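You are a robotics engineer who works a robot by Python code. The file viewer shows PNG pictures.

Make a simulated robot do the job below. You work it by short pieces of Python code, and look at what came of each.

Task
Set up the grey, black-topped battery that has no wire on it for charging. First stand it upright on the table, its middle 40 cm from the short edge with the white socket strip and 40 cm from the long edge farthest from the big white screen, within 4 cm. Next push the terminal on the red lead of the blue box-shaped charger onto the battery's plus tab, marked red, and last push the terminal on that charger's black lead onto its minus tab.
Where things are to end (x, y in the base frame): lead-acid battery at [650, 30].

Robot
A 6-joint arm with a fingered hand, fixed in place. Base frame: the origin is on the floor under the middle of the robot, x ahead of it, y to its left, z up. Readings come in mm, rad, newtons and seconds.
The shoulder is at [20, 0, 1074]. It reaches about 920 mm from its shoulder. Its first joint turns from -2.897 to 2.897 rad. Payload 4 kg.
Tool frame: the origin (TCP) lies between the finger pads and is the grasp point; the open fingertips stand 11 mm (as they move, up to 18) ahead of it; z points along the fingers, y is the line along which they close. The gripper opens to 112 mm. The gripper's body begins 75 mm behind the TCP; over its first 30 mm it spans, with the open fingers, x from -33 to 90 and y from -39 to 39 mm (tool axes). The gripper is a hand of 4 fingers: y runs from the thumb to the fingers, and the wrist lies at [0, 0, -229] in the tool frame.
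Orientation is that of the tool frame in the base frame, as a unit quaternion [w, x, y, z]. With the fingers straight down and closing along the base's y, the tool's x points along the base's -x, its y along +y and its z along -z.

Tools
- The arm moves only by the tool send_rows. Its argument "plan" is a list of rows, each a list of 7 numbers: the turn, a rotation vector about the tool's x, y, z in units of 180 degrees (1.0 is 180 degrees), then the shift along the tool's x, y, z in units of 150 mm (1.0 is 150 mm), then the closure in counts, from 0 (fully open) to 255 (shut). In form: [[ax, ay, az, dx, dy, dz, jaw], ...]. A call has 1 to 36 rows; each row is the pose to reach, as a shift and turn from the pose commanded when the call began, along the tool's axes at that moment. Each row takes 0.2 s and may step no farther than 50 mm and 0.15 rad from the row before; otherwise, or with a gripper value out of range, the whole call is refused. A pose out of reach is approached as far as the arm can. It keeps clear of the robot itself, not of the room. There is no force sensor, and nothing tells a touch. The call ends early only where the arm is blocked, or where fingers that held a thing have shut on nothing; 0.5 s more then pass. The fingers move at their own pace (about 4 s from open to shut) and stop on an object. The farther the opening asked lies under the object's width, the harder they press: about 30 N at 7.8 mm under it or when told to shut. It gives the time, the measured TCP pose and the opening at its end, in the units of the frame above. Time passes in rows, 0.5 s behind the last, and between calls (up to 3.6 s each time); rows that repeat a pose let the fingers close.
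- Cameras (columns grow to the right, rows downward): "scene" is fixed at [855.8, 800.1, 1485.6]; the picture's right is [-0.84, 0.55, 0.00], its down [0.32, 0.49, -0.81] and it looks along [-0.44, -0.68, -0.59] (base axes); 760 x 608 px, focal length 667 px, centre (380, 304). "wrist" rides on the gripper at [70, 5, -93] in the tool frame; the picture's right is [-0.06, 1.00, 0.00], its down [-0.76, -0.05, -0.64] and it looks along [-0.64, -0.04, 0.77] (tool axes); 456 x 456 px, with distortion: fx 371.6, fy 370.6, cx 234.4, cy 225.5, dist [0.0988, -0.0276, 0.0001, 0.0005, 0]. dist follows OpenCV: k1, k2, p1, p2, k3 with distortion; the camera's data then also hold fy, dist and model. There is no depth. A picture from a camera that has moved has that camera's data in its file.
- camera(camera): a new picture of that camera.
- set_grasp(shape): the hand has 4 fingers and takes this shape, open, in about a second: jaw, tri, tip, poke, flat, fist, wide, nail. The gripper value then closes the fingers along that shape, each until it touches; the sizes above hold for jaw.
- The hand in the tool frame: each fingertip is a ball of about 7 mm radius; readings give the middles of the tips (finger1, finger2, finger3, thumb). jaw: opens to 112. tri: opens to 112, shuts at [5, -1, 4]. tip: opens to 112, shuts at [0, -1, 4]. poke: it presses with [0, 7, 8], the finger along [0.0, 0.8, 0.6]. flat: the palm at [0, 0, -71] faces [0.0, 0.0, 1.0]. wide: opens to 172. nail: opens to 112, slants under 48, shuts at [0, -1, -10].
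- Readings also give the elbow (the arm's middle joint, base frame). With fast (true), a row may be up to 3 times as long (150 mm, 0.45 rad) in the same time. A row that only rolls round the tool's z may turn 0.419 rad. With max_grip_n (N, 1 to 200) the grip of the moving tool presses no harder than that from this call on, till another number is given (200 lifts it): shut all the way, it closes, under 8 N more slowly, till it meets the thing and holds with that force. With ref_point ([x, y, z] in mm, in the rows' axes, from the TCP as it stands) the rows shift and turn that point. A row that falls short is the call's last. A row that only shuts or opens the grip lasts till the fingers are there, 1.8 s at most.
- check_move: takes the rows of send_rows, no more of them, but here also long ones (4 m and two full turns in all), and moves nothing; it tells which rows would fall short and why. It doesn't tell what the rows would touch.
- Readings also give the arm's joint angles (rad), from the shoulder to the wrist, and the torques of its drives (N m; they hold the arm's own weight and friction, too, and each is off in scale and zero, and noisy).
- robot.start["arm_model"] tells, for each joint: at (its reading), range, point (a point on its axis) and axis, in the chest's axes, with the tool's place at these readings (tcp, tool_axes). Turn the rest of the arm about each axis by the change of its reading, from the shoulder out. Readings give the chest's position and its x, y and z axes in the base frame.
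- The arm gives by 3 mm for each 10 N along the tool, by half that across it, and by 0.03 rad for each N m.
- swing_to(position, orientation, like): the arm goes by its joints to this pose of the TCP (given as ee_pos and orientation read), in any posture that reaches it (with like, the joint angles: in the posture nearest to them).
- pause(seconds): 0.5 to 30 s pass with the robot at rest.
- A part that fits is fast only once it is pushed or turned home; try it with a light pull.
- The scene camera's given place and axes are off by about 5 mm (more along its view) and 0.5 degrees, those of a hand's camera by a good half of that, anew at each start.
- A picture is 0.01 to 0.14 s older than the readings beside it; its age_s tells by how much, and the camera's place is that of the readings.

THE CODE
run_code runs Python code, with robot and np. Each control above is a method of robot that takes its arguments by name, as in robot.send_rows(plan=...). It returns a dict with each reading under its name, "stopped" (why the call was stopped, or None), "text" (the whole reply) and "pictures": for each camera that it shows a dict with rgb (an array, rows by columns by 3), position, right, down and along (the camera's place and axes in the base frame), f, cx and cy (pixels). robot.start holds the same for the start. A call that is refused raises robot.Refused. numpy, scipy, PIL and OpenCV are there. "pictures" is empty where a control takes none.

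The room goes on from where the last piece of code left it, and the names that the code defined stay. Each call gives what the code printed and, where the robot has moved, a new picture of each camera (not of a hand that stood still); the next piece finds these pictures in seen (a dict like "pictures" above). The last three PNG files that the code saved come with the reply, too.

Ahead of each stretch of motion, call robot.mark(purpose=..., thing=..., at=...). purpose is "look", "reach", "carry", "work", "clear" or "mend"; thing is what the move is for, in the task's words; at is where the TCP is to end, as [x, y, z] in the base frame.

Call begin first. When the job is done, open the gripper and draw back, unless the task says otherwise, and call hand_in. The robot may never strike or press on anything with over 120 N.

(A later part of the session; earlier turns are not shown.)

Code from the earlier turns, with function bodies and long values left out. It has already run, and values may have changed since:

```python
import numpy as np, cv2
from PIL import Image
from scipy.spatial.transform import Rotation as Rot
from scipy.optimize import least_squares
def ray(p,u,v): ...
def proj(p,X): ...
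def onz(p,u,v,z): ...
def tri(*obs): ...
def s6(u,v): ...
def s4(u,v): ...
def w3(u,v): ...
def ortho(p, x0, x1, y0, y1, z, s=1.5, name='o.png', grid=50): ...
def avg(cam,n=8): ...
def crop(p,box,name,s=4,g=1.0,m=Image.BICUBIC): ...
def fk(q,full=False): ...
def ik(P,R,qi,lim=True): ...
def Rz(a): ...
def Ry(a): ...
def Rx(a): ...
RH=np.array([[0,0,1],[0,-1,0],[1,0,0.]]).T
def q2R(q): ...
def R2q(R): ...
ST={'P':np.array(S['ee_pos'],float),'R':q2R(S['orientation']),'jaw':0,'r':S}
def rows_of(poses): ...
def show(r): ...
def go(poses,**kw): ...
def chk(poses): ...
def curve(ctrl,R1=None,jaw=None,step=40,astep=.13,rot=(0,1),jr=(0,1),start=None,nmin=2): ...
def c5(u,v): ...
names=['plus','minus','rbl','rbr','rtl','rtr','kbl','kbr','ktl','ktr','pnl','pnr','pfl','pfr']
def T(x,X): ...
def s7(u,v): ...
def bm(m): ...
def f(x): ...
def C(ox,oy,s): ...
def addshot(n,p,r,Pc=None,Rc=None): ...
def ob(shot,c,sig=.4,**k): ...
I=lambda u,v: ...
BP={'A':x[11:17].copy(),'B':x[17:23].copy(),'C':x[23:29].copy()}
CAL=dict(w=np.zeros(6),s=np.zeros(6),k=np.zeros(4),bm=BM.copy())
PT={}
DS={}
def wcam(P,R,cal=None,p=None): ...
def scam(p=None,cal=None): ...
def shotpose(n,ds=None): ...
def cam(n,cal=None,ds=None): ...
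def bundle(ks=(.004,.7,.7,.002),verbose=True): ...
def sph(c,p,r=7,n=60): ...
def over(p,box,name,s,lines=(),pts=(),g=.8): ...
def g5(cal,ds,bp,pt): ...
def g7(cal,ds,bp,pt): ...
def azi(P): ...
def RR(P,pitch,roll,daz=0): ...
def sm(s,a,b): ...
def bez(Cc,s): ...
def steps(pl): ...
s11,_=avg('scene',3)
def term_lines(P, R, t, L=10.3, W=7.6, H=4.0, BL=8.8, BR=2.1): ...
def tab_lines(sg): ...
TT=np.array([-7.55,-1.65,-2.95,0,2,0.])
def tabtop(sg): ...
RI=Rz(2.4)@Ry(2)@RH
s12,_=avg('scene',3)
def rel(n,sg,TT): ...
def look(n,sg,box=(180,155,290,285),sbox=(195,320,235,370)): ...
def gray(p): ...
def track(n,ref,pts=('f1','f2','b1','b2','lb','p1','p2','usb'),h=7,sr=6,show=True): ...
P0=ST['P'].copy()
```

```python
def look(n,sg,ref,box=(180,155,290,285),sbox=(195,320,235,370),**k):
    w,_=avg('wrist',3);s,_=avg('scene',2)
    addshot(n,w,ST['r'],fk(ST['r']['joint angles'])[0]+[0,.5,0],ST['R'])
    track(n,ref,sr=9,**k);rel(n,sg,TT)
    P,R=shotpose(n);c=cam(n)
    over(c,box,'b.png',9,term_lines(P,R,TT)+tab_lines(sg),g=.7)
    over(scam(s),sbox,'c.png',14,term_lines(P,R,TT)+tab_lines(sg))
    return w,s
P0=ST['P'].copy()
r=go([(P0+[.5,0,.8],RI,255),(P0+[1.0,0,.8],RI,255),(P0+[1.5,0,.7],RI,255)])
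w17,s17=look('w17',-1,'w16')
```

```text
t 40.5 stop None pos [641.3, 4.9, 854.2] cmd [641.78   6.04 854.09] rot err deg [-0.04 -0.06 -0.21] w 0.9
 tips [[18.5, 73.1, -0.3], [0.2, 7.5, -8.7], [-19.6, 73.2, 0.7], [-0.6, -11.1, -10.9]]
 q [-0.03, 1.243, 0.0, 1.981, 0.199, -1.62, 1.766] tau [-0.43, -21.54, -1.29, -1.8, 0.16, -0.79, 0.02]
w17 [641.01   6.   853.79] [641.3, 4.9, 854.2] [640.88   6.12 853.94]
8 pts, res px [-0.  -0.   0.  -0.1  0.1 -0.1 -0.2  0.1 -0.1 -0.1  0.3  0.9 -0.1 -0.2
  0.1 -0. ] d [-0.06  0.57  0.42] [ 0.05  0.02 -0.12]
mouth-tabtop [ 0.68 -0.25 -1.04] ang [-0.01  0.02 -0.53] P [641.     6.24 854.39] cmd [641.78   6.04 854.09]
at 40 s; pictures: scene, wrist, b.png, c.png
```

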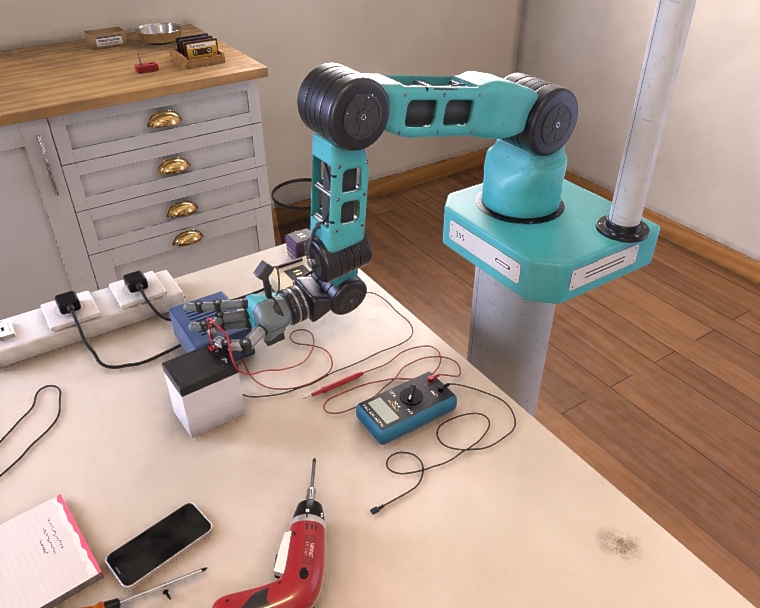

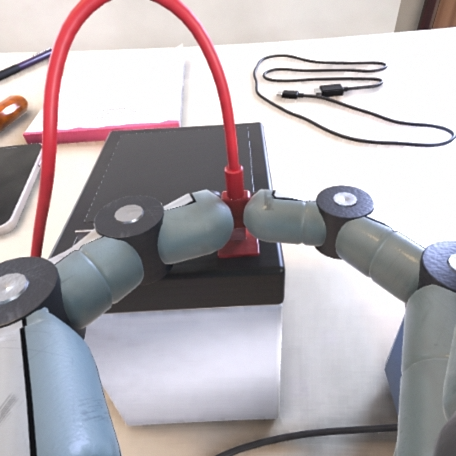

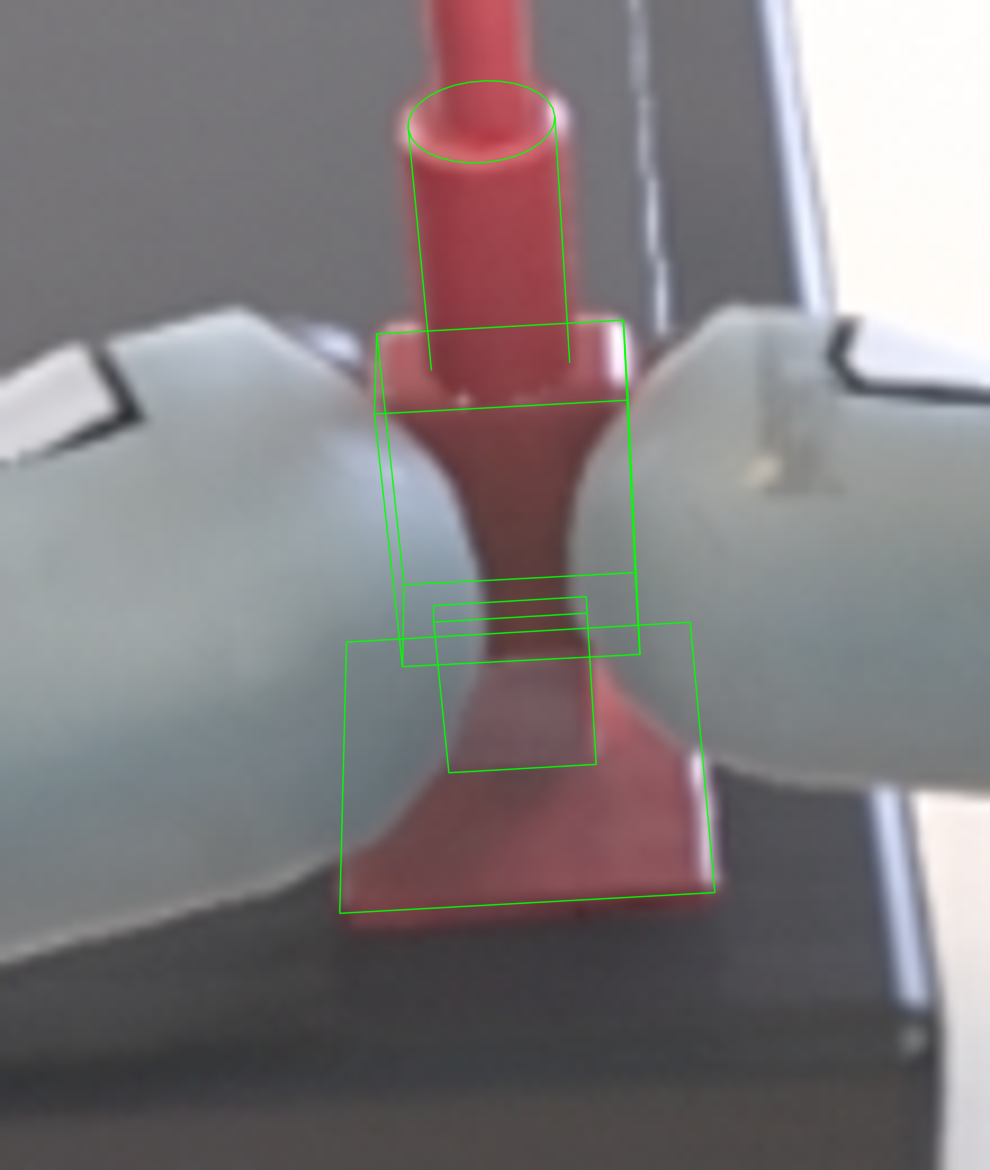

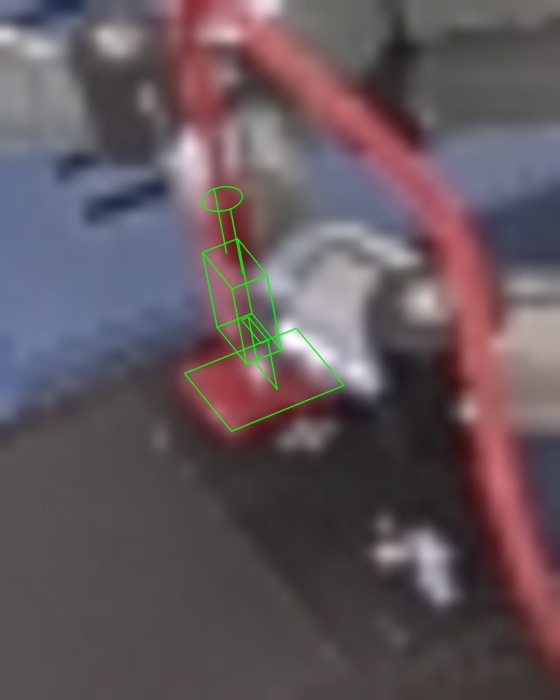

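```python
P0=ST['P'].copy()
r=go([(P0+[-.4,.1,-d],RI,255) for d in (1.2,2.5,3.8,5,6)],max_grip_n=25)
w18,s18=look('w18',-1,'w17')
```

```text
t 41.6 stop None pos [640.5, 5.6, 848.6] cmd [641.38   6.14 848.09] rot err deg [-0.12  0.02  0.03] w 0.1
 tips [[18.5, 73.1, -0.3], [0.2, 7.5, -8.7], [-19.6, 73.2, 0.7], [0.0, -9.7, -10.7]]
 q [-0.03, 1.257, 0.0, 1.972, 0.194, -1.625, 1.763] tau [0.2, -21.93, -1.12, -1.08, 0.12, -0.72, 0.05]
w18 [640.18   6.85 847.68] [640.5, 5.6, 848.6] [640.56   6.66 848.47]
6 pts, res px [-0.2  0.1  2.5 -4.4  0.3  0.2 -0.  -0.1 -0.2  0.  -0.2 -0.1] d [ 0.35 -0.11  0.7 ] [ 0.08 -0.03 -0.23]
mouth-tabtop [ 0.45 -0.23 -6.48] ang [-0.02 -0.03 -0.54] P [640.77   6.26 848.95] cmd [641.38   6.14 848.09]
at 42 s; pictures: scene, wrist, b.png, c.png
```

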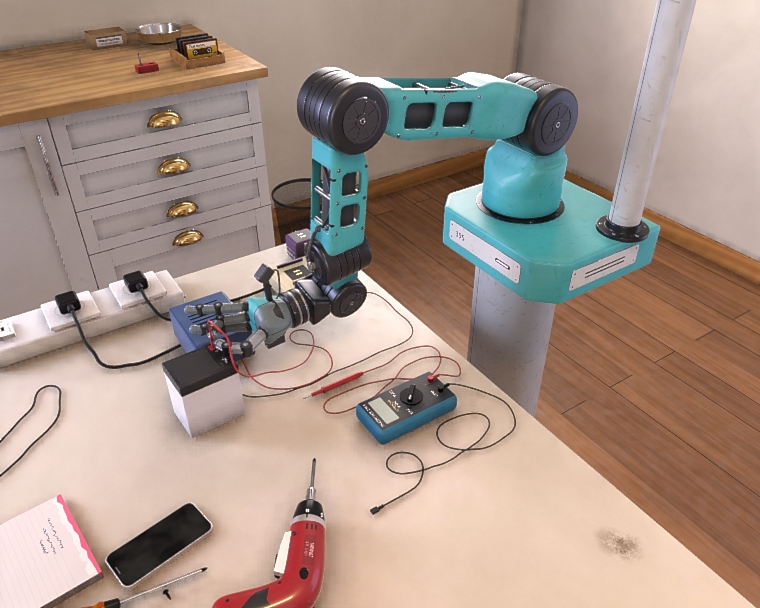

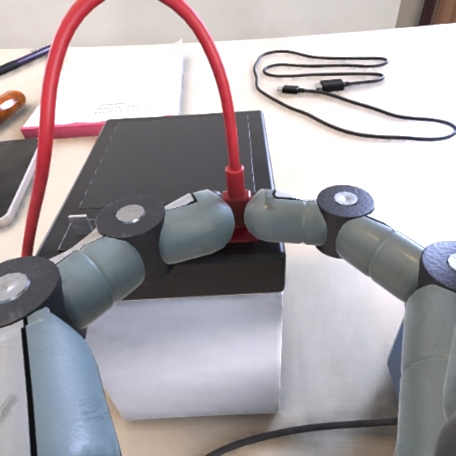

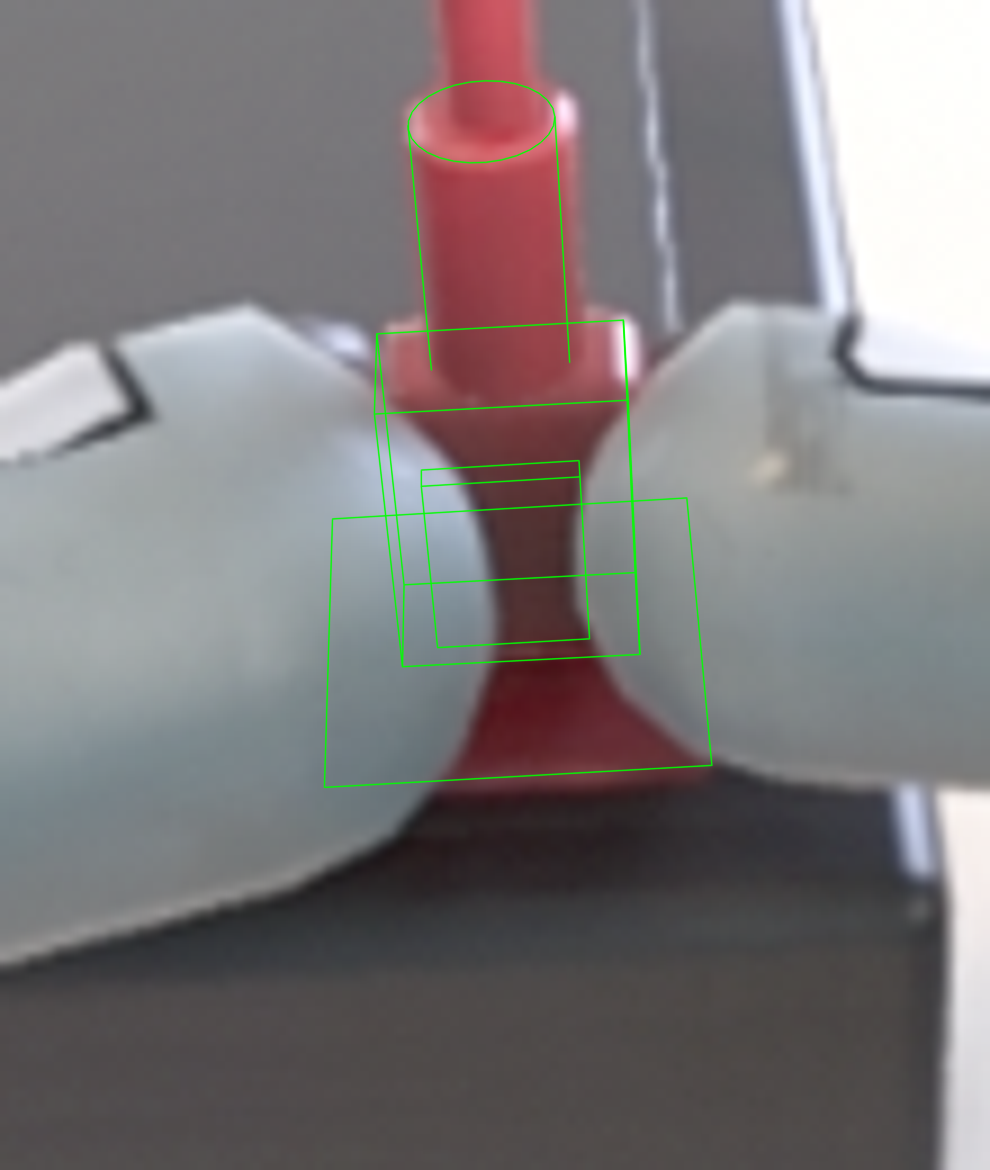

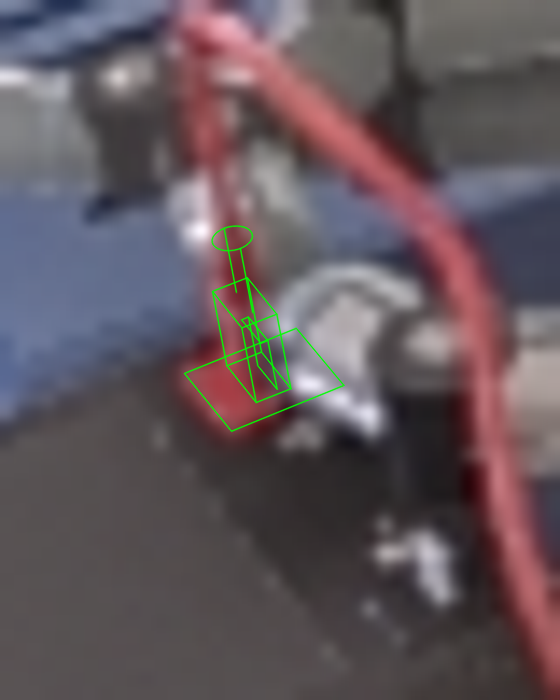

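```python
PS=ST['P'].copy()
r=go([(PS+[0,0,-d],RI,255) for d in (2,4,6,8)])
w19,s19=look('w19',-1,'w18',pts=('f1','f2','b1','b2','lb','usb'))
```

```text
t 42.7 stop None pos [640.9, 6.1, 847.0] cmd [641.38   6.14 840.09] rot err deg [ 0.06 -0.7   0.03] w 0.2
 tips [[18.5, 73.1, -0.3], [0.2, 7.5, -8.7], [-19.6, 73.2, 0.7], [0.0, -9.7, -10.7]]
 q [-0.03, 1.265, 0.0, 1.962, 0.199, -1.635, 1.77] tau [0.12, -10.42, -0.92, 1.02, 0.15, 3.19, -0.01]
w19 [640.7    6.69 848.  ] [640.9, 6.1, 847.0] [641.9    6.83 848.21]
6 pts, res px [ 0.1  0.1  0.  -0.3 -0.1  0.   0.2  0.1 -0.1 -0.  -0.  -0.1] d [-0.04 -0.12  0.52] [ 0.06 -0.12 -0.12]
mouth-tabtop [ 0.88 -0.07 -7.2 ] ang [ 0.03 -0.55 -0.41] P [641.13   6.42 848.26] cmd [641.38   6.14 840.09]
at 43 s; pictures: scene, wrist, b.png, c.png
```

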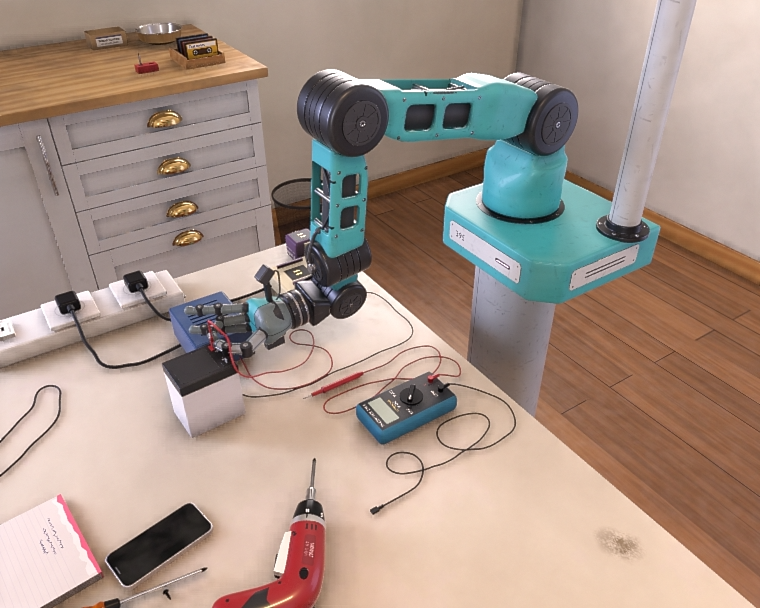

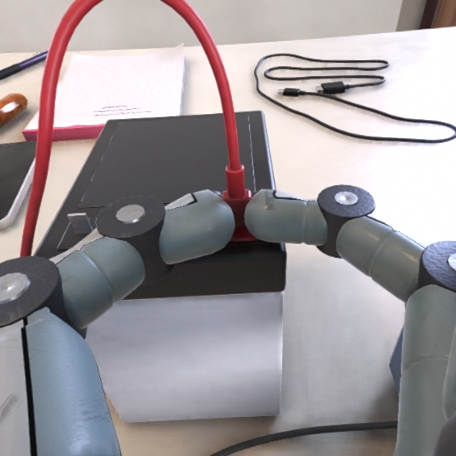

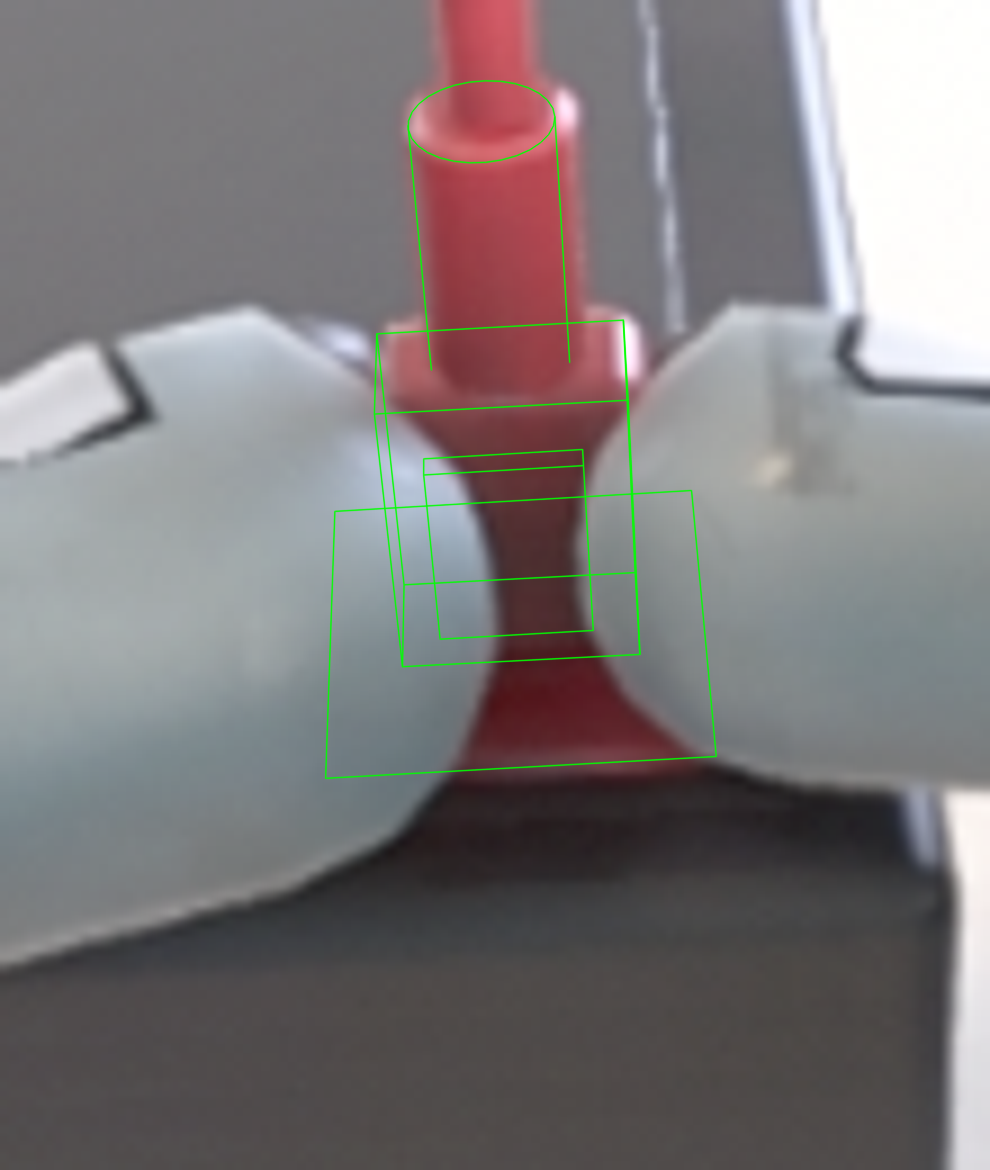

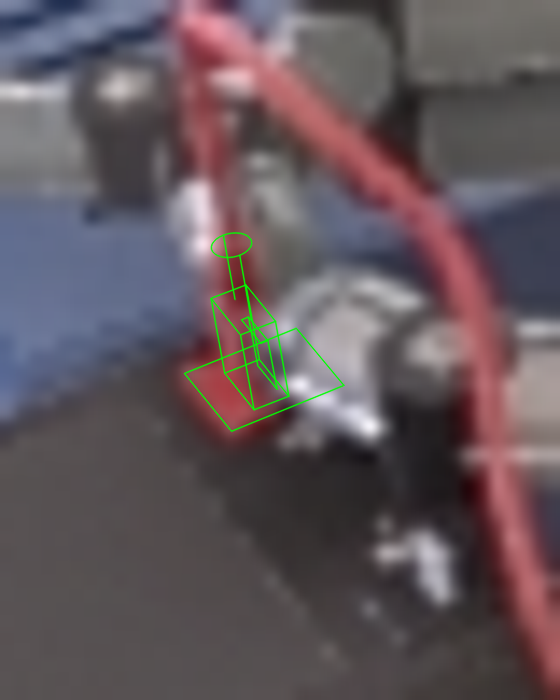

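```python
r=go([(PS+[0,0,d],RI,255) for d in (-4,0,1.6,2.8)])
w20,s20=look('w20',-1,'w18',pts=('f1','f2','b1','b2','lb','usb'))
```

```text
t 43.6 stop None pos [640.8, 6.1, 850.7] cmd [641.38   6.14 850.89] rot err deg [-0.04  0.19 -0.05] w 0.1
 tips [[18.5, 73.1, -0.3], [0.2, 7.5, -8.7], [-19.6, 73.2, 0.7], [0.0, -9.7, -10.7]]
 q [-0.03, 1.253, 0.0, 1.974, 0.201, -1.621, 1.768] tau [1.29, -24.84, -1.17, -2.6, 0.37, -1.48, 0.21]
w20 [640.3    6.89 849.95] [640.8, 6.1, 850.7] [640.84   6.04 849.67]
6 pts, res px [ 0.3 -0.1  0.2  0.2  0.2  0.1 -0.6 -0.2 -0.2 -0.  -0.2 -0.1] d [ 0.02  0.13 -0.55] [ 0.17 -0.06 -0.29]
mouth-tabtop [ 0.34 -0.   -5.87] ang [ 0.09  0.06 -0.58] P [640.67   6.47 849.56] cmd [641.38   6.14 850.89]
at 44 s; pictures: scene, wrist, b.png, c.png
```

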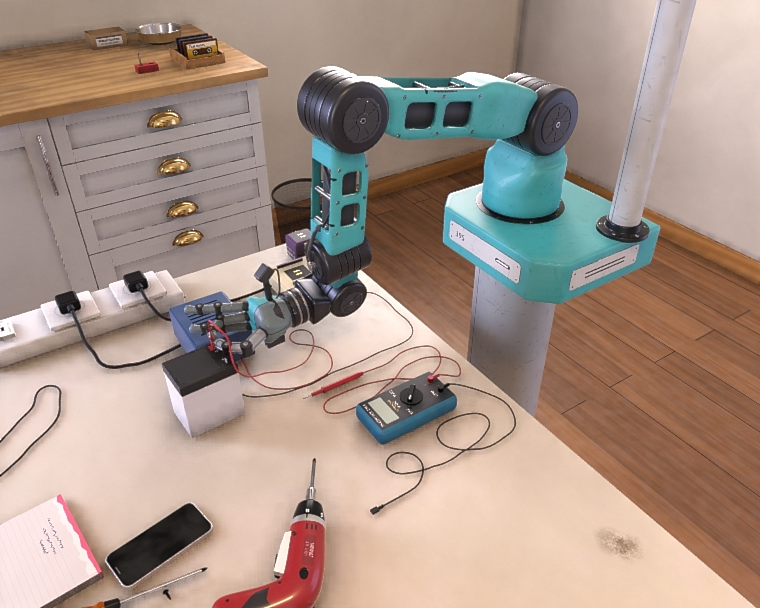

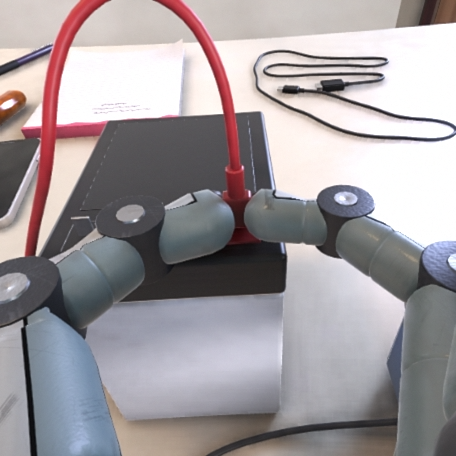

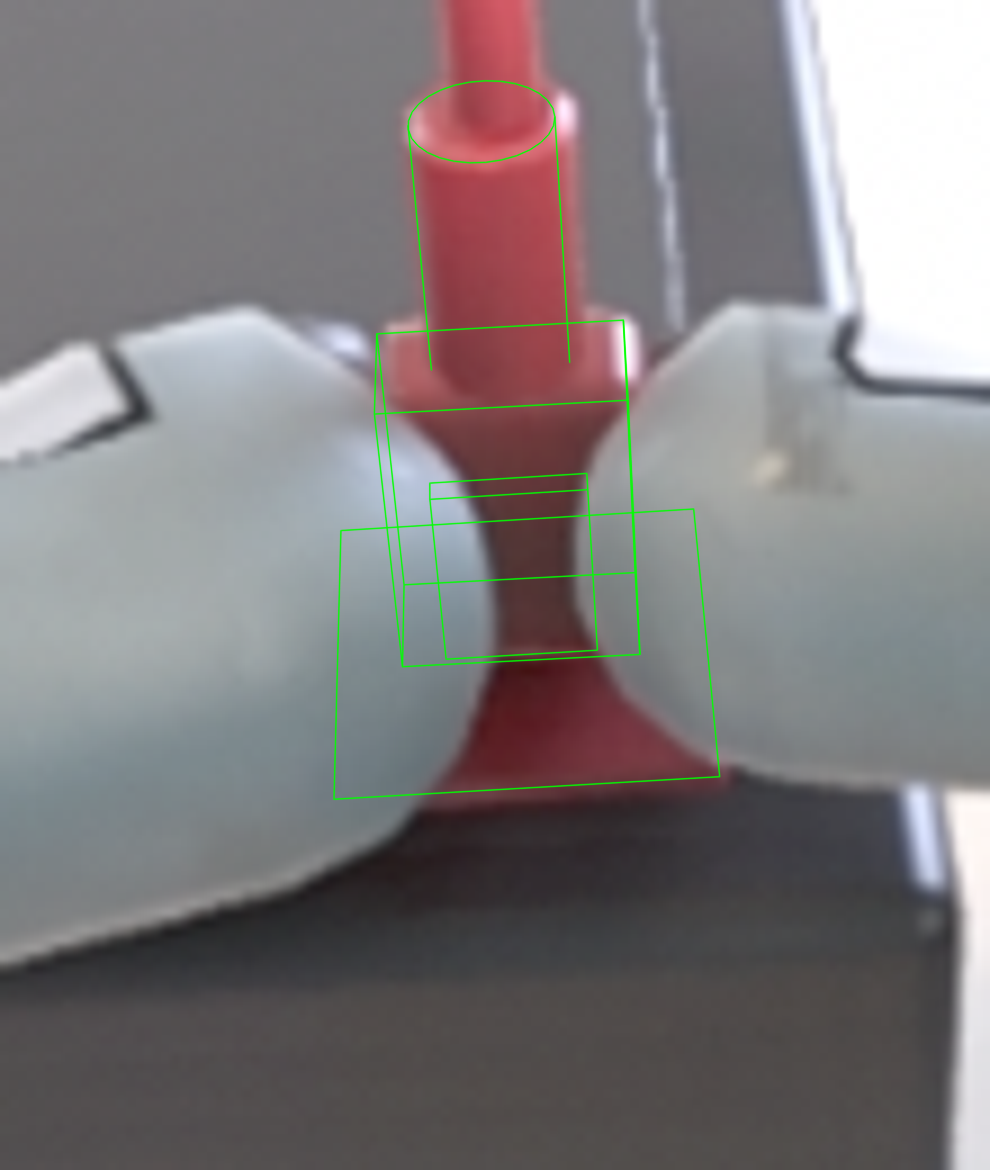

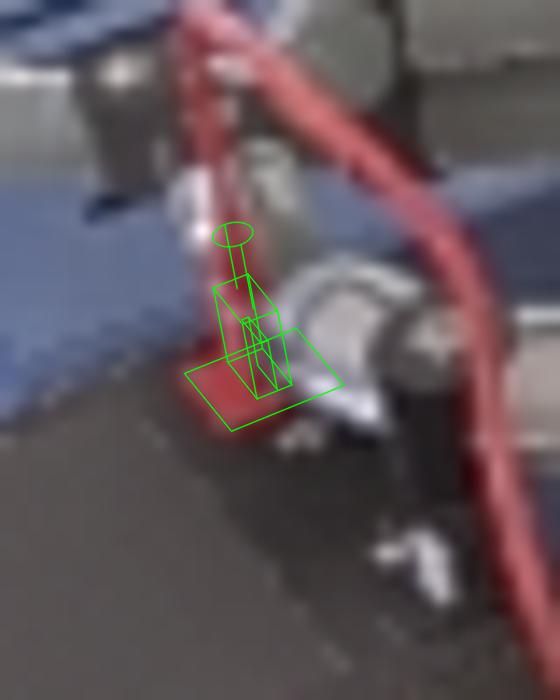

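```python
r=go([(PS+[0,0,d],RI,255) for d in (3.6,4.3)])
w21,s21=look('w21',-1,'w20',pts=('f1','f2','b1','b2','lb','usb'))
```

```text
t 44.4 stop None pos [640.8, 5.0, 854.0] cmd [641.38   6.14 852.39] rot err deg [-0.12 -0.06 -0.29] w 0.0
 tips [[18.5, 73.1, -0.3], [0.2, 7.5, -8.7], [-19.6, 73.2, 0.7], [0.0, -9.7, -10.7]]
 q [-0.03, 1.244, 0.0, 1.981, 0.194, -1.623, 1.763] tau [-0.44, -21.82, -0.7, -1.47, 0.3, -0.77, 0.1]
w21 [640.41   6.15 853.72] [640.8, 5.0, 854.0] [640.66   6.57 853.93]
6 pts, res px [ 0.9 -0.3 -1.2  3.4 -0.7  0.2  0.1 -0.4  0.1  0.   0.1  0.1] d [-0.13  1.2  -0.06] [ 0.11 -0.14 -0.34]
mouth-tabtop [ 0.21  0.63 -1.62] ang [ 0.   -0.16 -0.71] P [640.5    7.11 853.82] cmd [641.38   6.14 852.39]
at 44 s; pictures: scene, wrist, b.png, c.png
```

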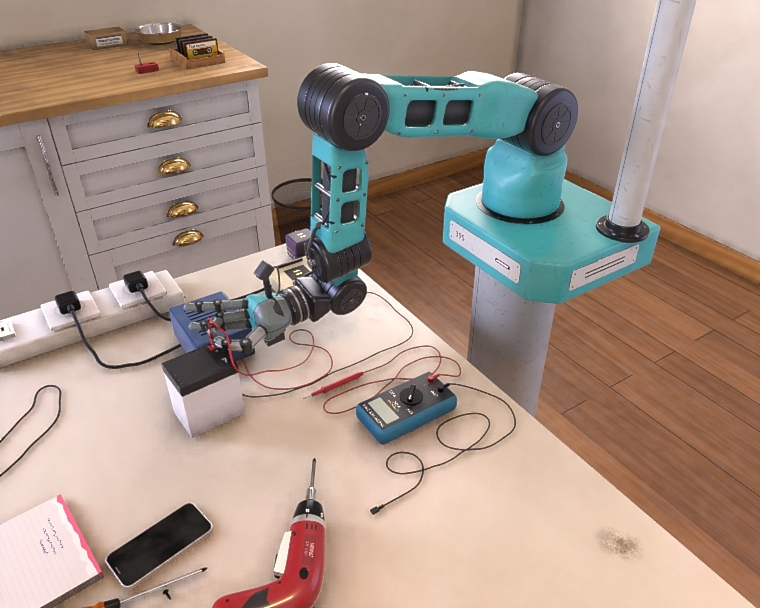

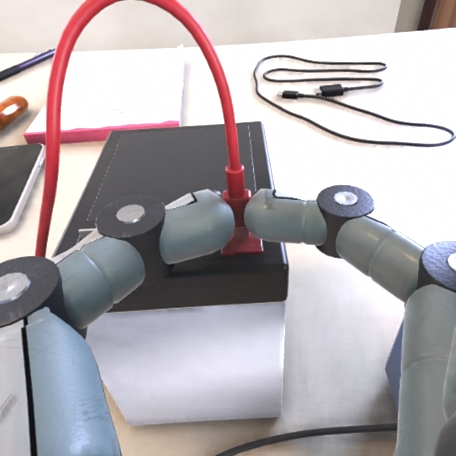

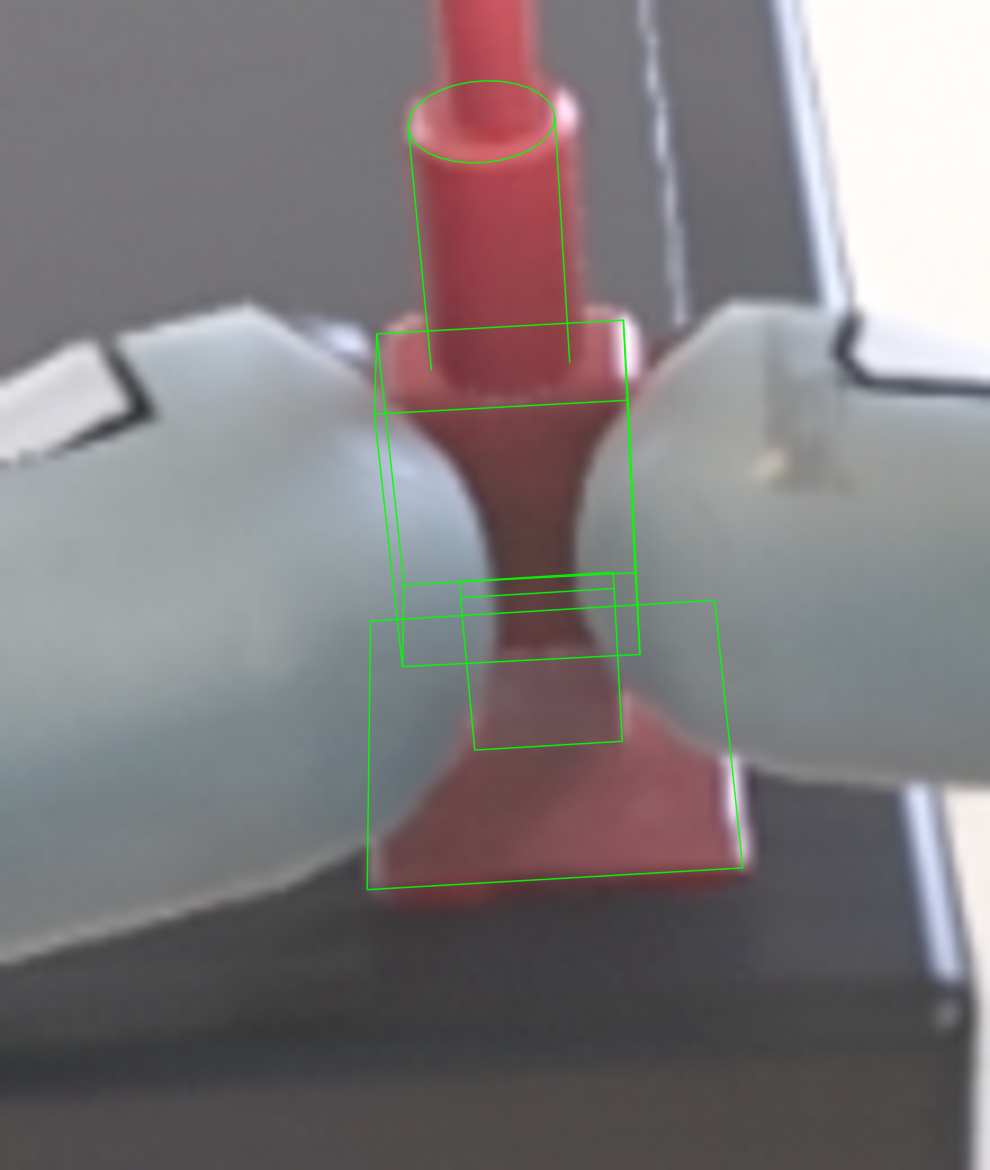

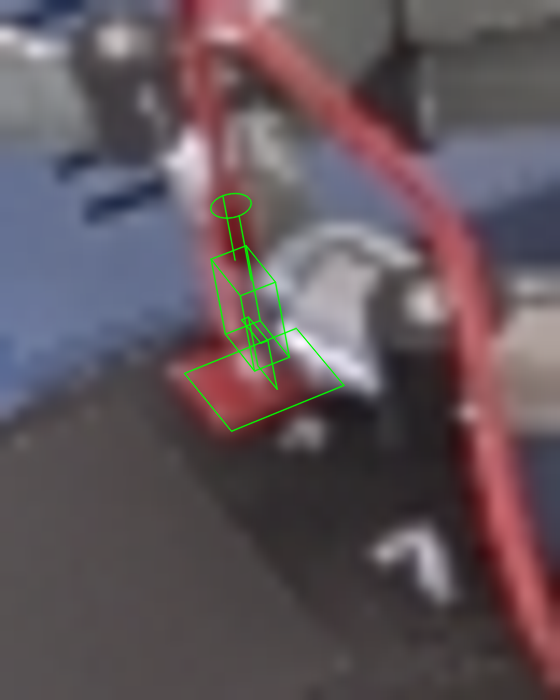

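```python
def shift(p0,p1,u,h=7,sr=4,z=10):
    a=cv2.resize(cv2.getRectSubPix(gray(p0),(2*h+1,)*2,u),None,fx=z,fy=z,interpolation=cv2.INTER_CUBIC)
    b=cv2.resize(cv2.getRectSubPix(gray(p1),(2*(h+sr)+1,)*2,u),None,fx=z,fy=z,interpolation=cv2.INTER_CUBIC)
    return (np.array(cv2.minMaxLoc(cv2.matchTemplate(b,a,cv2.TM_CCOEFF_NORMED))[3])/z-sr).round(1).tolist()
for n,s_ in (('12',s12),('17',s17),('18',s18),('19',s19),('20',s20),('21',s21)):
    print(n,[shift(s11,s_,u,5) for u in [(163.,365.),(182.,395.),(192.,436.),(244.,413.),(174.,412.)]])
for a,b,n in ((w18,w19,'18-19'),(w18,w20,'18-20'),(w17,w21,'17-21')):
    print(n,[shift(a,b,u,6,7) for u in [(235.,170.),(261.,112.),(106.,120.),(283.,292.),(278.,413.),(128.,418.),(290.,90.),(181.,45.),(79.,217.)]])
Image.fromarray(np.hstack([cv2.resize(s_['rgb'][320:445,155:255],None,fx=4,fy=4,interpolation=cv2.INTER_CUBIC) for s_ in (s18,s19,s20,s21)])).save('a.png')
```

```text
12 [[0.0, 0.0], [0.0, 0.0], [0.0, 0.0], [0.0, 0.0], [0.0, 0.0]]
17 [[0.0, 0.0], [0.0, 0.0], [0.0, 0.0], [0.0, 0.0], [0.0, 0.0]]
18 [[0.0, 0.0], [0.0, 0.0], [0.0, 0.0], [0.0, 0.1], [0.0, 0.0]]
19 [[0.0, 0.0], [0.0, 0.0], [0.0, 0.0], [0.1, 0.0], [0.0, 0.0]]
20 [[-0.1, 0.1], [0.0, 0.0], [-0.1, 0.0], [-0.1, 0.0], [0.0, 0.2]]
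21 [[-0.2, 0.0], [0.1, -0.1], [0.0, -0.1], [-0.6, 0.1], [-0.1, 0.3]]
18-19 [[-0.1, -0.3], [0.7, 0.2], [0.7, 0.5], [0.8, -0.3], [1.0, 2.5], [-0.4, 2.2], [0.9, 2.6], [1.3, 3.7], [-0.4, -1.6]]
18-20 [[0.1, 0.1], [0.1, 1.0], [0.9, 0.9], [1.1, 0.9], [0.7, -0.3], [1.4, 0.0], [0.3, 0.0], [0.5, -0.5], [2.8, 1.7]]
17-21 [[0.9, -0.4], [-0.1, -0.5], [0.4, 0.2], [3.8, -7.0], [2.2, -1.8], [0.6, -0.2], [0.2, 0.3], [0.0, 0.6], [2.7, -1.1]]
at 44 s; pictures: a.png
```

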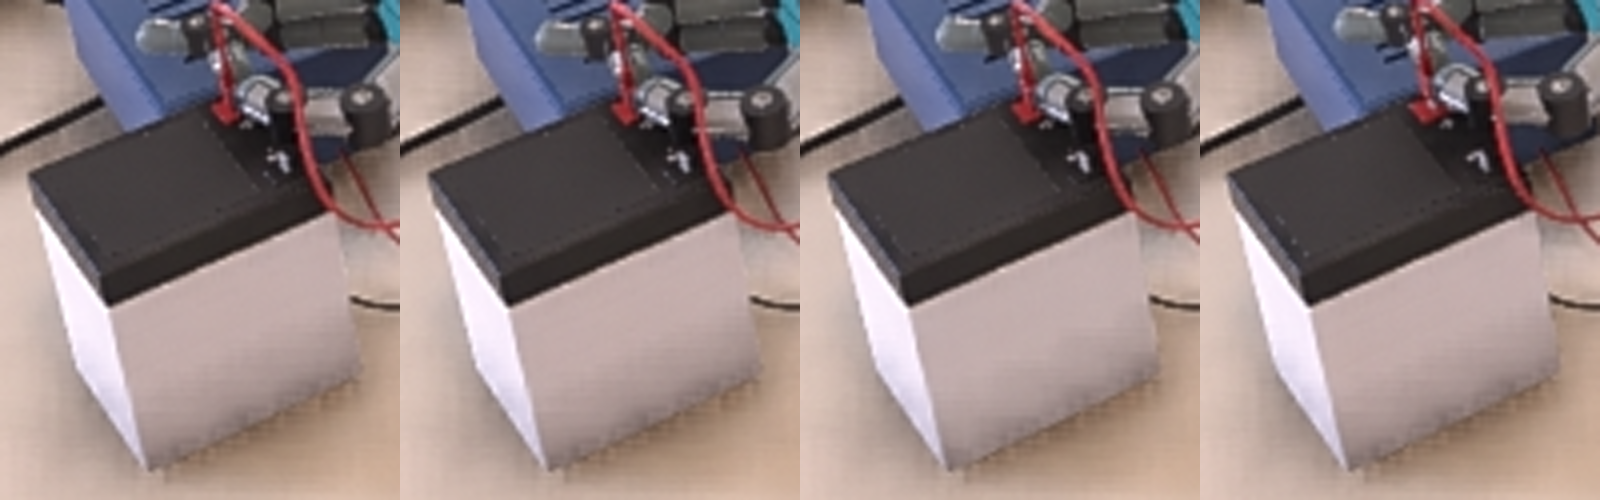

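```python
robot.mark(purpose='work',thing='terminal on the red lead, onto the plus tab',at=[641,6,848])
P0=ST['P'].copy();RI2=Rz(3.0)@Ry(2)@RH
r=go([(P0+[0,0,2.5],RI,255),(P0+[0,0,5],Rz(2.7)@Ry(2)@RH,255),(P0+[0,0,7.5],RI2,255)])
w22,_=avg('wrist',4);s22,_=avg('scene',3);addshot('w22',w22,r,fk(r['joint angles'])[0]+[0,.5,0],ST['R'])
crop(w22,(180,155,290,285),'a.png',11,.7);crop(w22,(60,120,310,440),'b.png',4,.55)
```

```text
t 45.4 stop None pos [641.9, 6.1, 859.5] cmd [641.38   6.14 859.89] rot err deg [-0.03 -0.06 -0.33] w 0.0
 tips [[18.5, 73.1, -0.3], [0.2, 7.5, -8.7], [-19.6, 73.2, 0.7], [0.0, -9.7, -10.7]]
 q [-0.037, 1.23, 0.0, 1.99, 0.258, -1.616, 1.827] tau [0.4, -22.34, -1.19, -1.35, 0.16, -0.73, -0.03]
w22 [641.77   7.82 860.83] [641.9, 6.1, 859.5] [641.06   6.43 859.84]
at 45 s; pictures: scene, wrist, a.png, b.png
```

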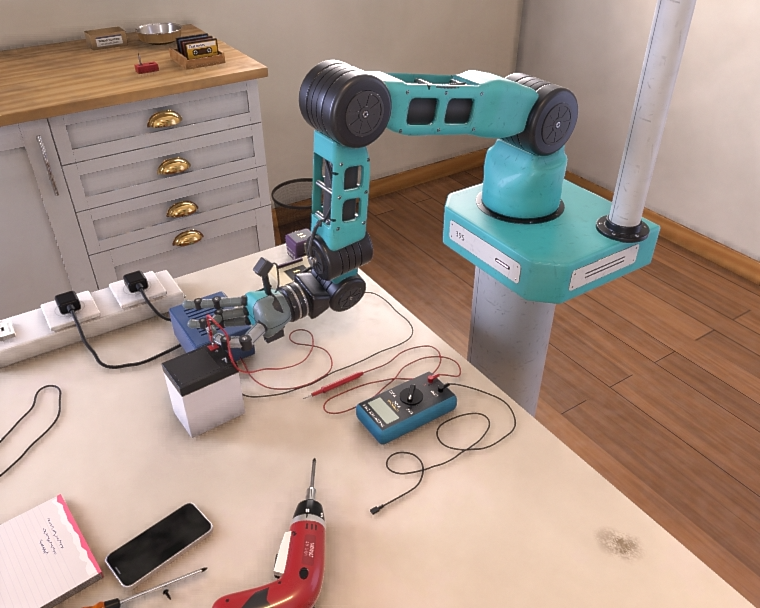

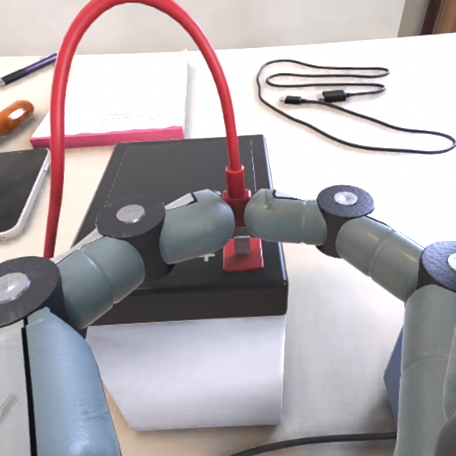

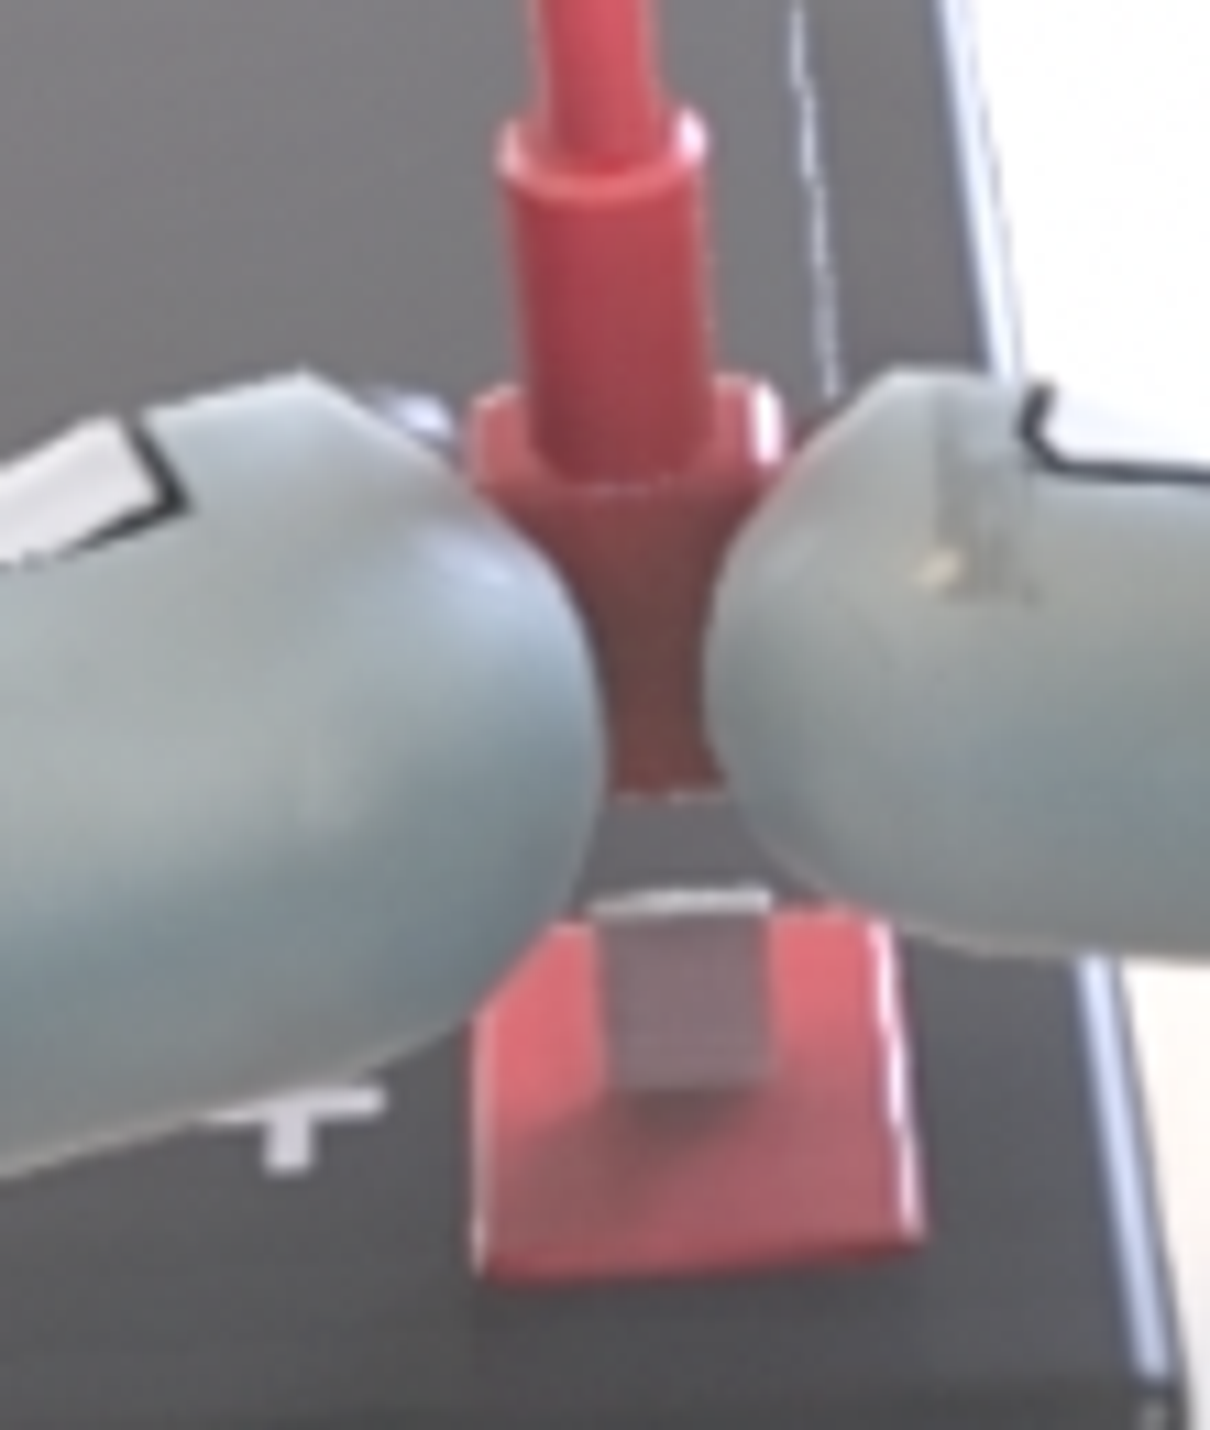

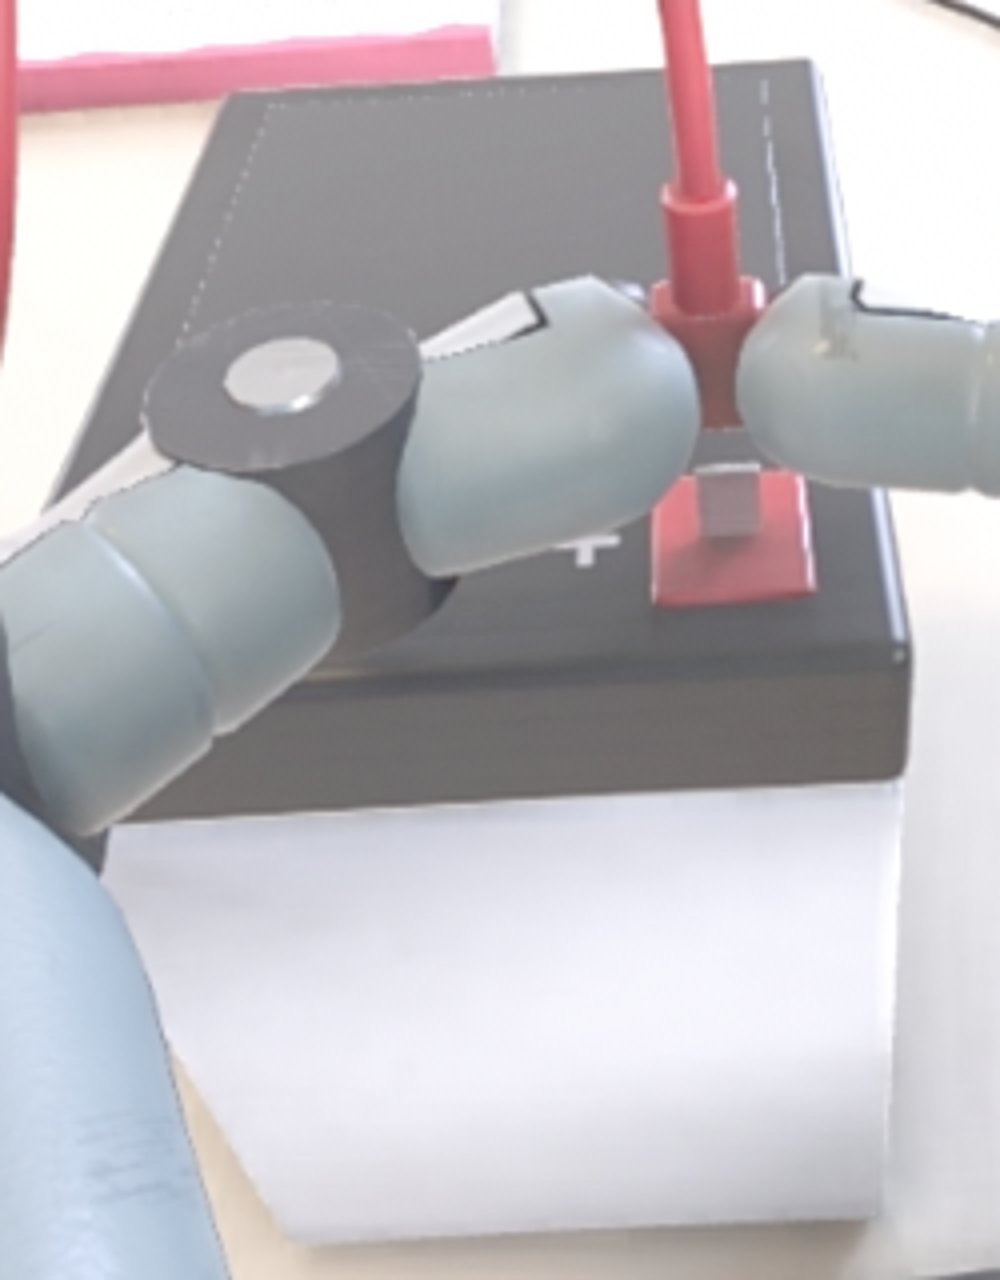

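```python
def match(ref,n,Xk,h=7,sr=8,z=6):
    c0=cam(ref);c1=cam(n);u0=proj(c0,Xk)[0];u1=proj(c1,Xk)[0]
    a=cv2.resize(cv2.getRectSubPix(gray(c0),(2*h+1,)*2,tuple(map(float,u0))),None,fx=z,fy=z,interpolation=cv2.INTER_CUBIC)
    b=cv2.resize(cv2.getRectSubPix(gray(c1),(2*(h+sr)+1,)*2,tuple(map(float,u1))),None,fx=z,fy=z,interpolation=cv2.INTER_CUBIC)
    _,v,_,l=cv2.minMaxLoc(cv2.matchTemplate(b,a,cv2.TM_CCOEFF_NORMED));return u1+np.array(l)/z-sr
BK=['f1','f2','b1','b2','lb','p1','p2']
def rebat(n,obs,stat):
    M=dict(zip(names,T(BP['D'],bm(CAL['bm']))));M.update({k:PT[k] for k in BK})
    X=np.array([M[k] for k in obs]);U=np.array(list(obs.values()));c0=BP['D'][:3].copy()
    mv=lambda b,X:(X-c0)@Rz(b[2]).T+c0+[b[0],b[1],0]
    Xs=np.array([s_[0] for s_ in stat]);Us=np.array([s_[1] for s_ in stat])
    def f(x):
        c=cam(n,None,{n:x[:6]});return np.r_[((proj(c,mv(x[6:],X))-U)/.4).ravel(),((proj(c,Xs)-Us)/.3).ravel(),x[:6]/[.5,.5,.5,.002,.002,.002]]
    s=least_squares(f,np.zeros(9),x_scale=[1,1,1,.005,.005,.005,1,1,1],loss='soft_l1');print((s.fun*.4).round(1),s.x[:3],s.x[6:])
    DS[n]=s.x[:6];b=s.x[6:]
    for k in BK: PT[k]=mv(b,PT[k])
    BP['D']=np.r_[mv(b,c0),(Rot.from_matrix(Rz(b[2]))*Rot.from_rotvec(BP['D'][3:])).as_rotvec()]
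a=C(180,155,11);b=C(60,120,4)
PT['np']=onz(cam('w12'),180,130,750);PT['usb2']=onz(cam('w12'),328,94,743)
obs=dict(rtl=a(771,905),rtr=a(592,919),rbl=a(776,1083),rbr=a(611,1094),p1=a(480,1291),p2=a(921,1262),plus=a(285,1107),f1=b(813,59),f2=b(226,94),b1=b(885,1217),b2=b(295,1247),lb=b(905,780))
rebat('w22',obs,[(PT[k],match('w12','w22',PT[k])) for k in('usb','usb2','np')])
TT=np.array([-7.5,-1.4,-2.75,0,2,0.]);e=rel('w22',-1,TT);print(BP['D'][:3],np.rad2deg(BP['D'][3:]))
P,R=shotpose('w22');over(cam('w22'),(180,155,290,285),'b.png',9,term_lines(P,R,TT)+tab_lines(-1),g=.7)
```

```text
[-0.1  0.5 -0.3  0.2  0.2  0.  -0.6 -0.1 -0.1 -0.3  0.1 -0.1  0.8  0.
 -0.  -0.1 -0.   0.3 -0.   0.4 -0.1 -0.3  0.4 -0.2  0.2  0.1  0.2  0.2
 -0.5 -2.6  0.   0.   0.2  0.3  0.  -0.4] [0.   0.02 0.21] [ 0.3  -0.66  0.59]
mouth-tabtop [0.94 0.69 4.88] ang [-0.03 -0.04 -0.56] P [641.58   6.8  860.27] cmd [641.38   6.14 859.89]
[636.32  29.36 841.17] [ 0.02 -0.03  3.27]
at 45 s; pictures: b.png
```

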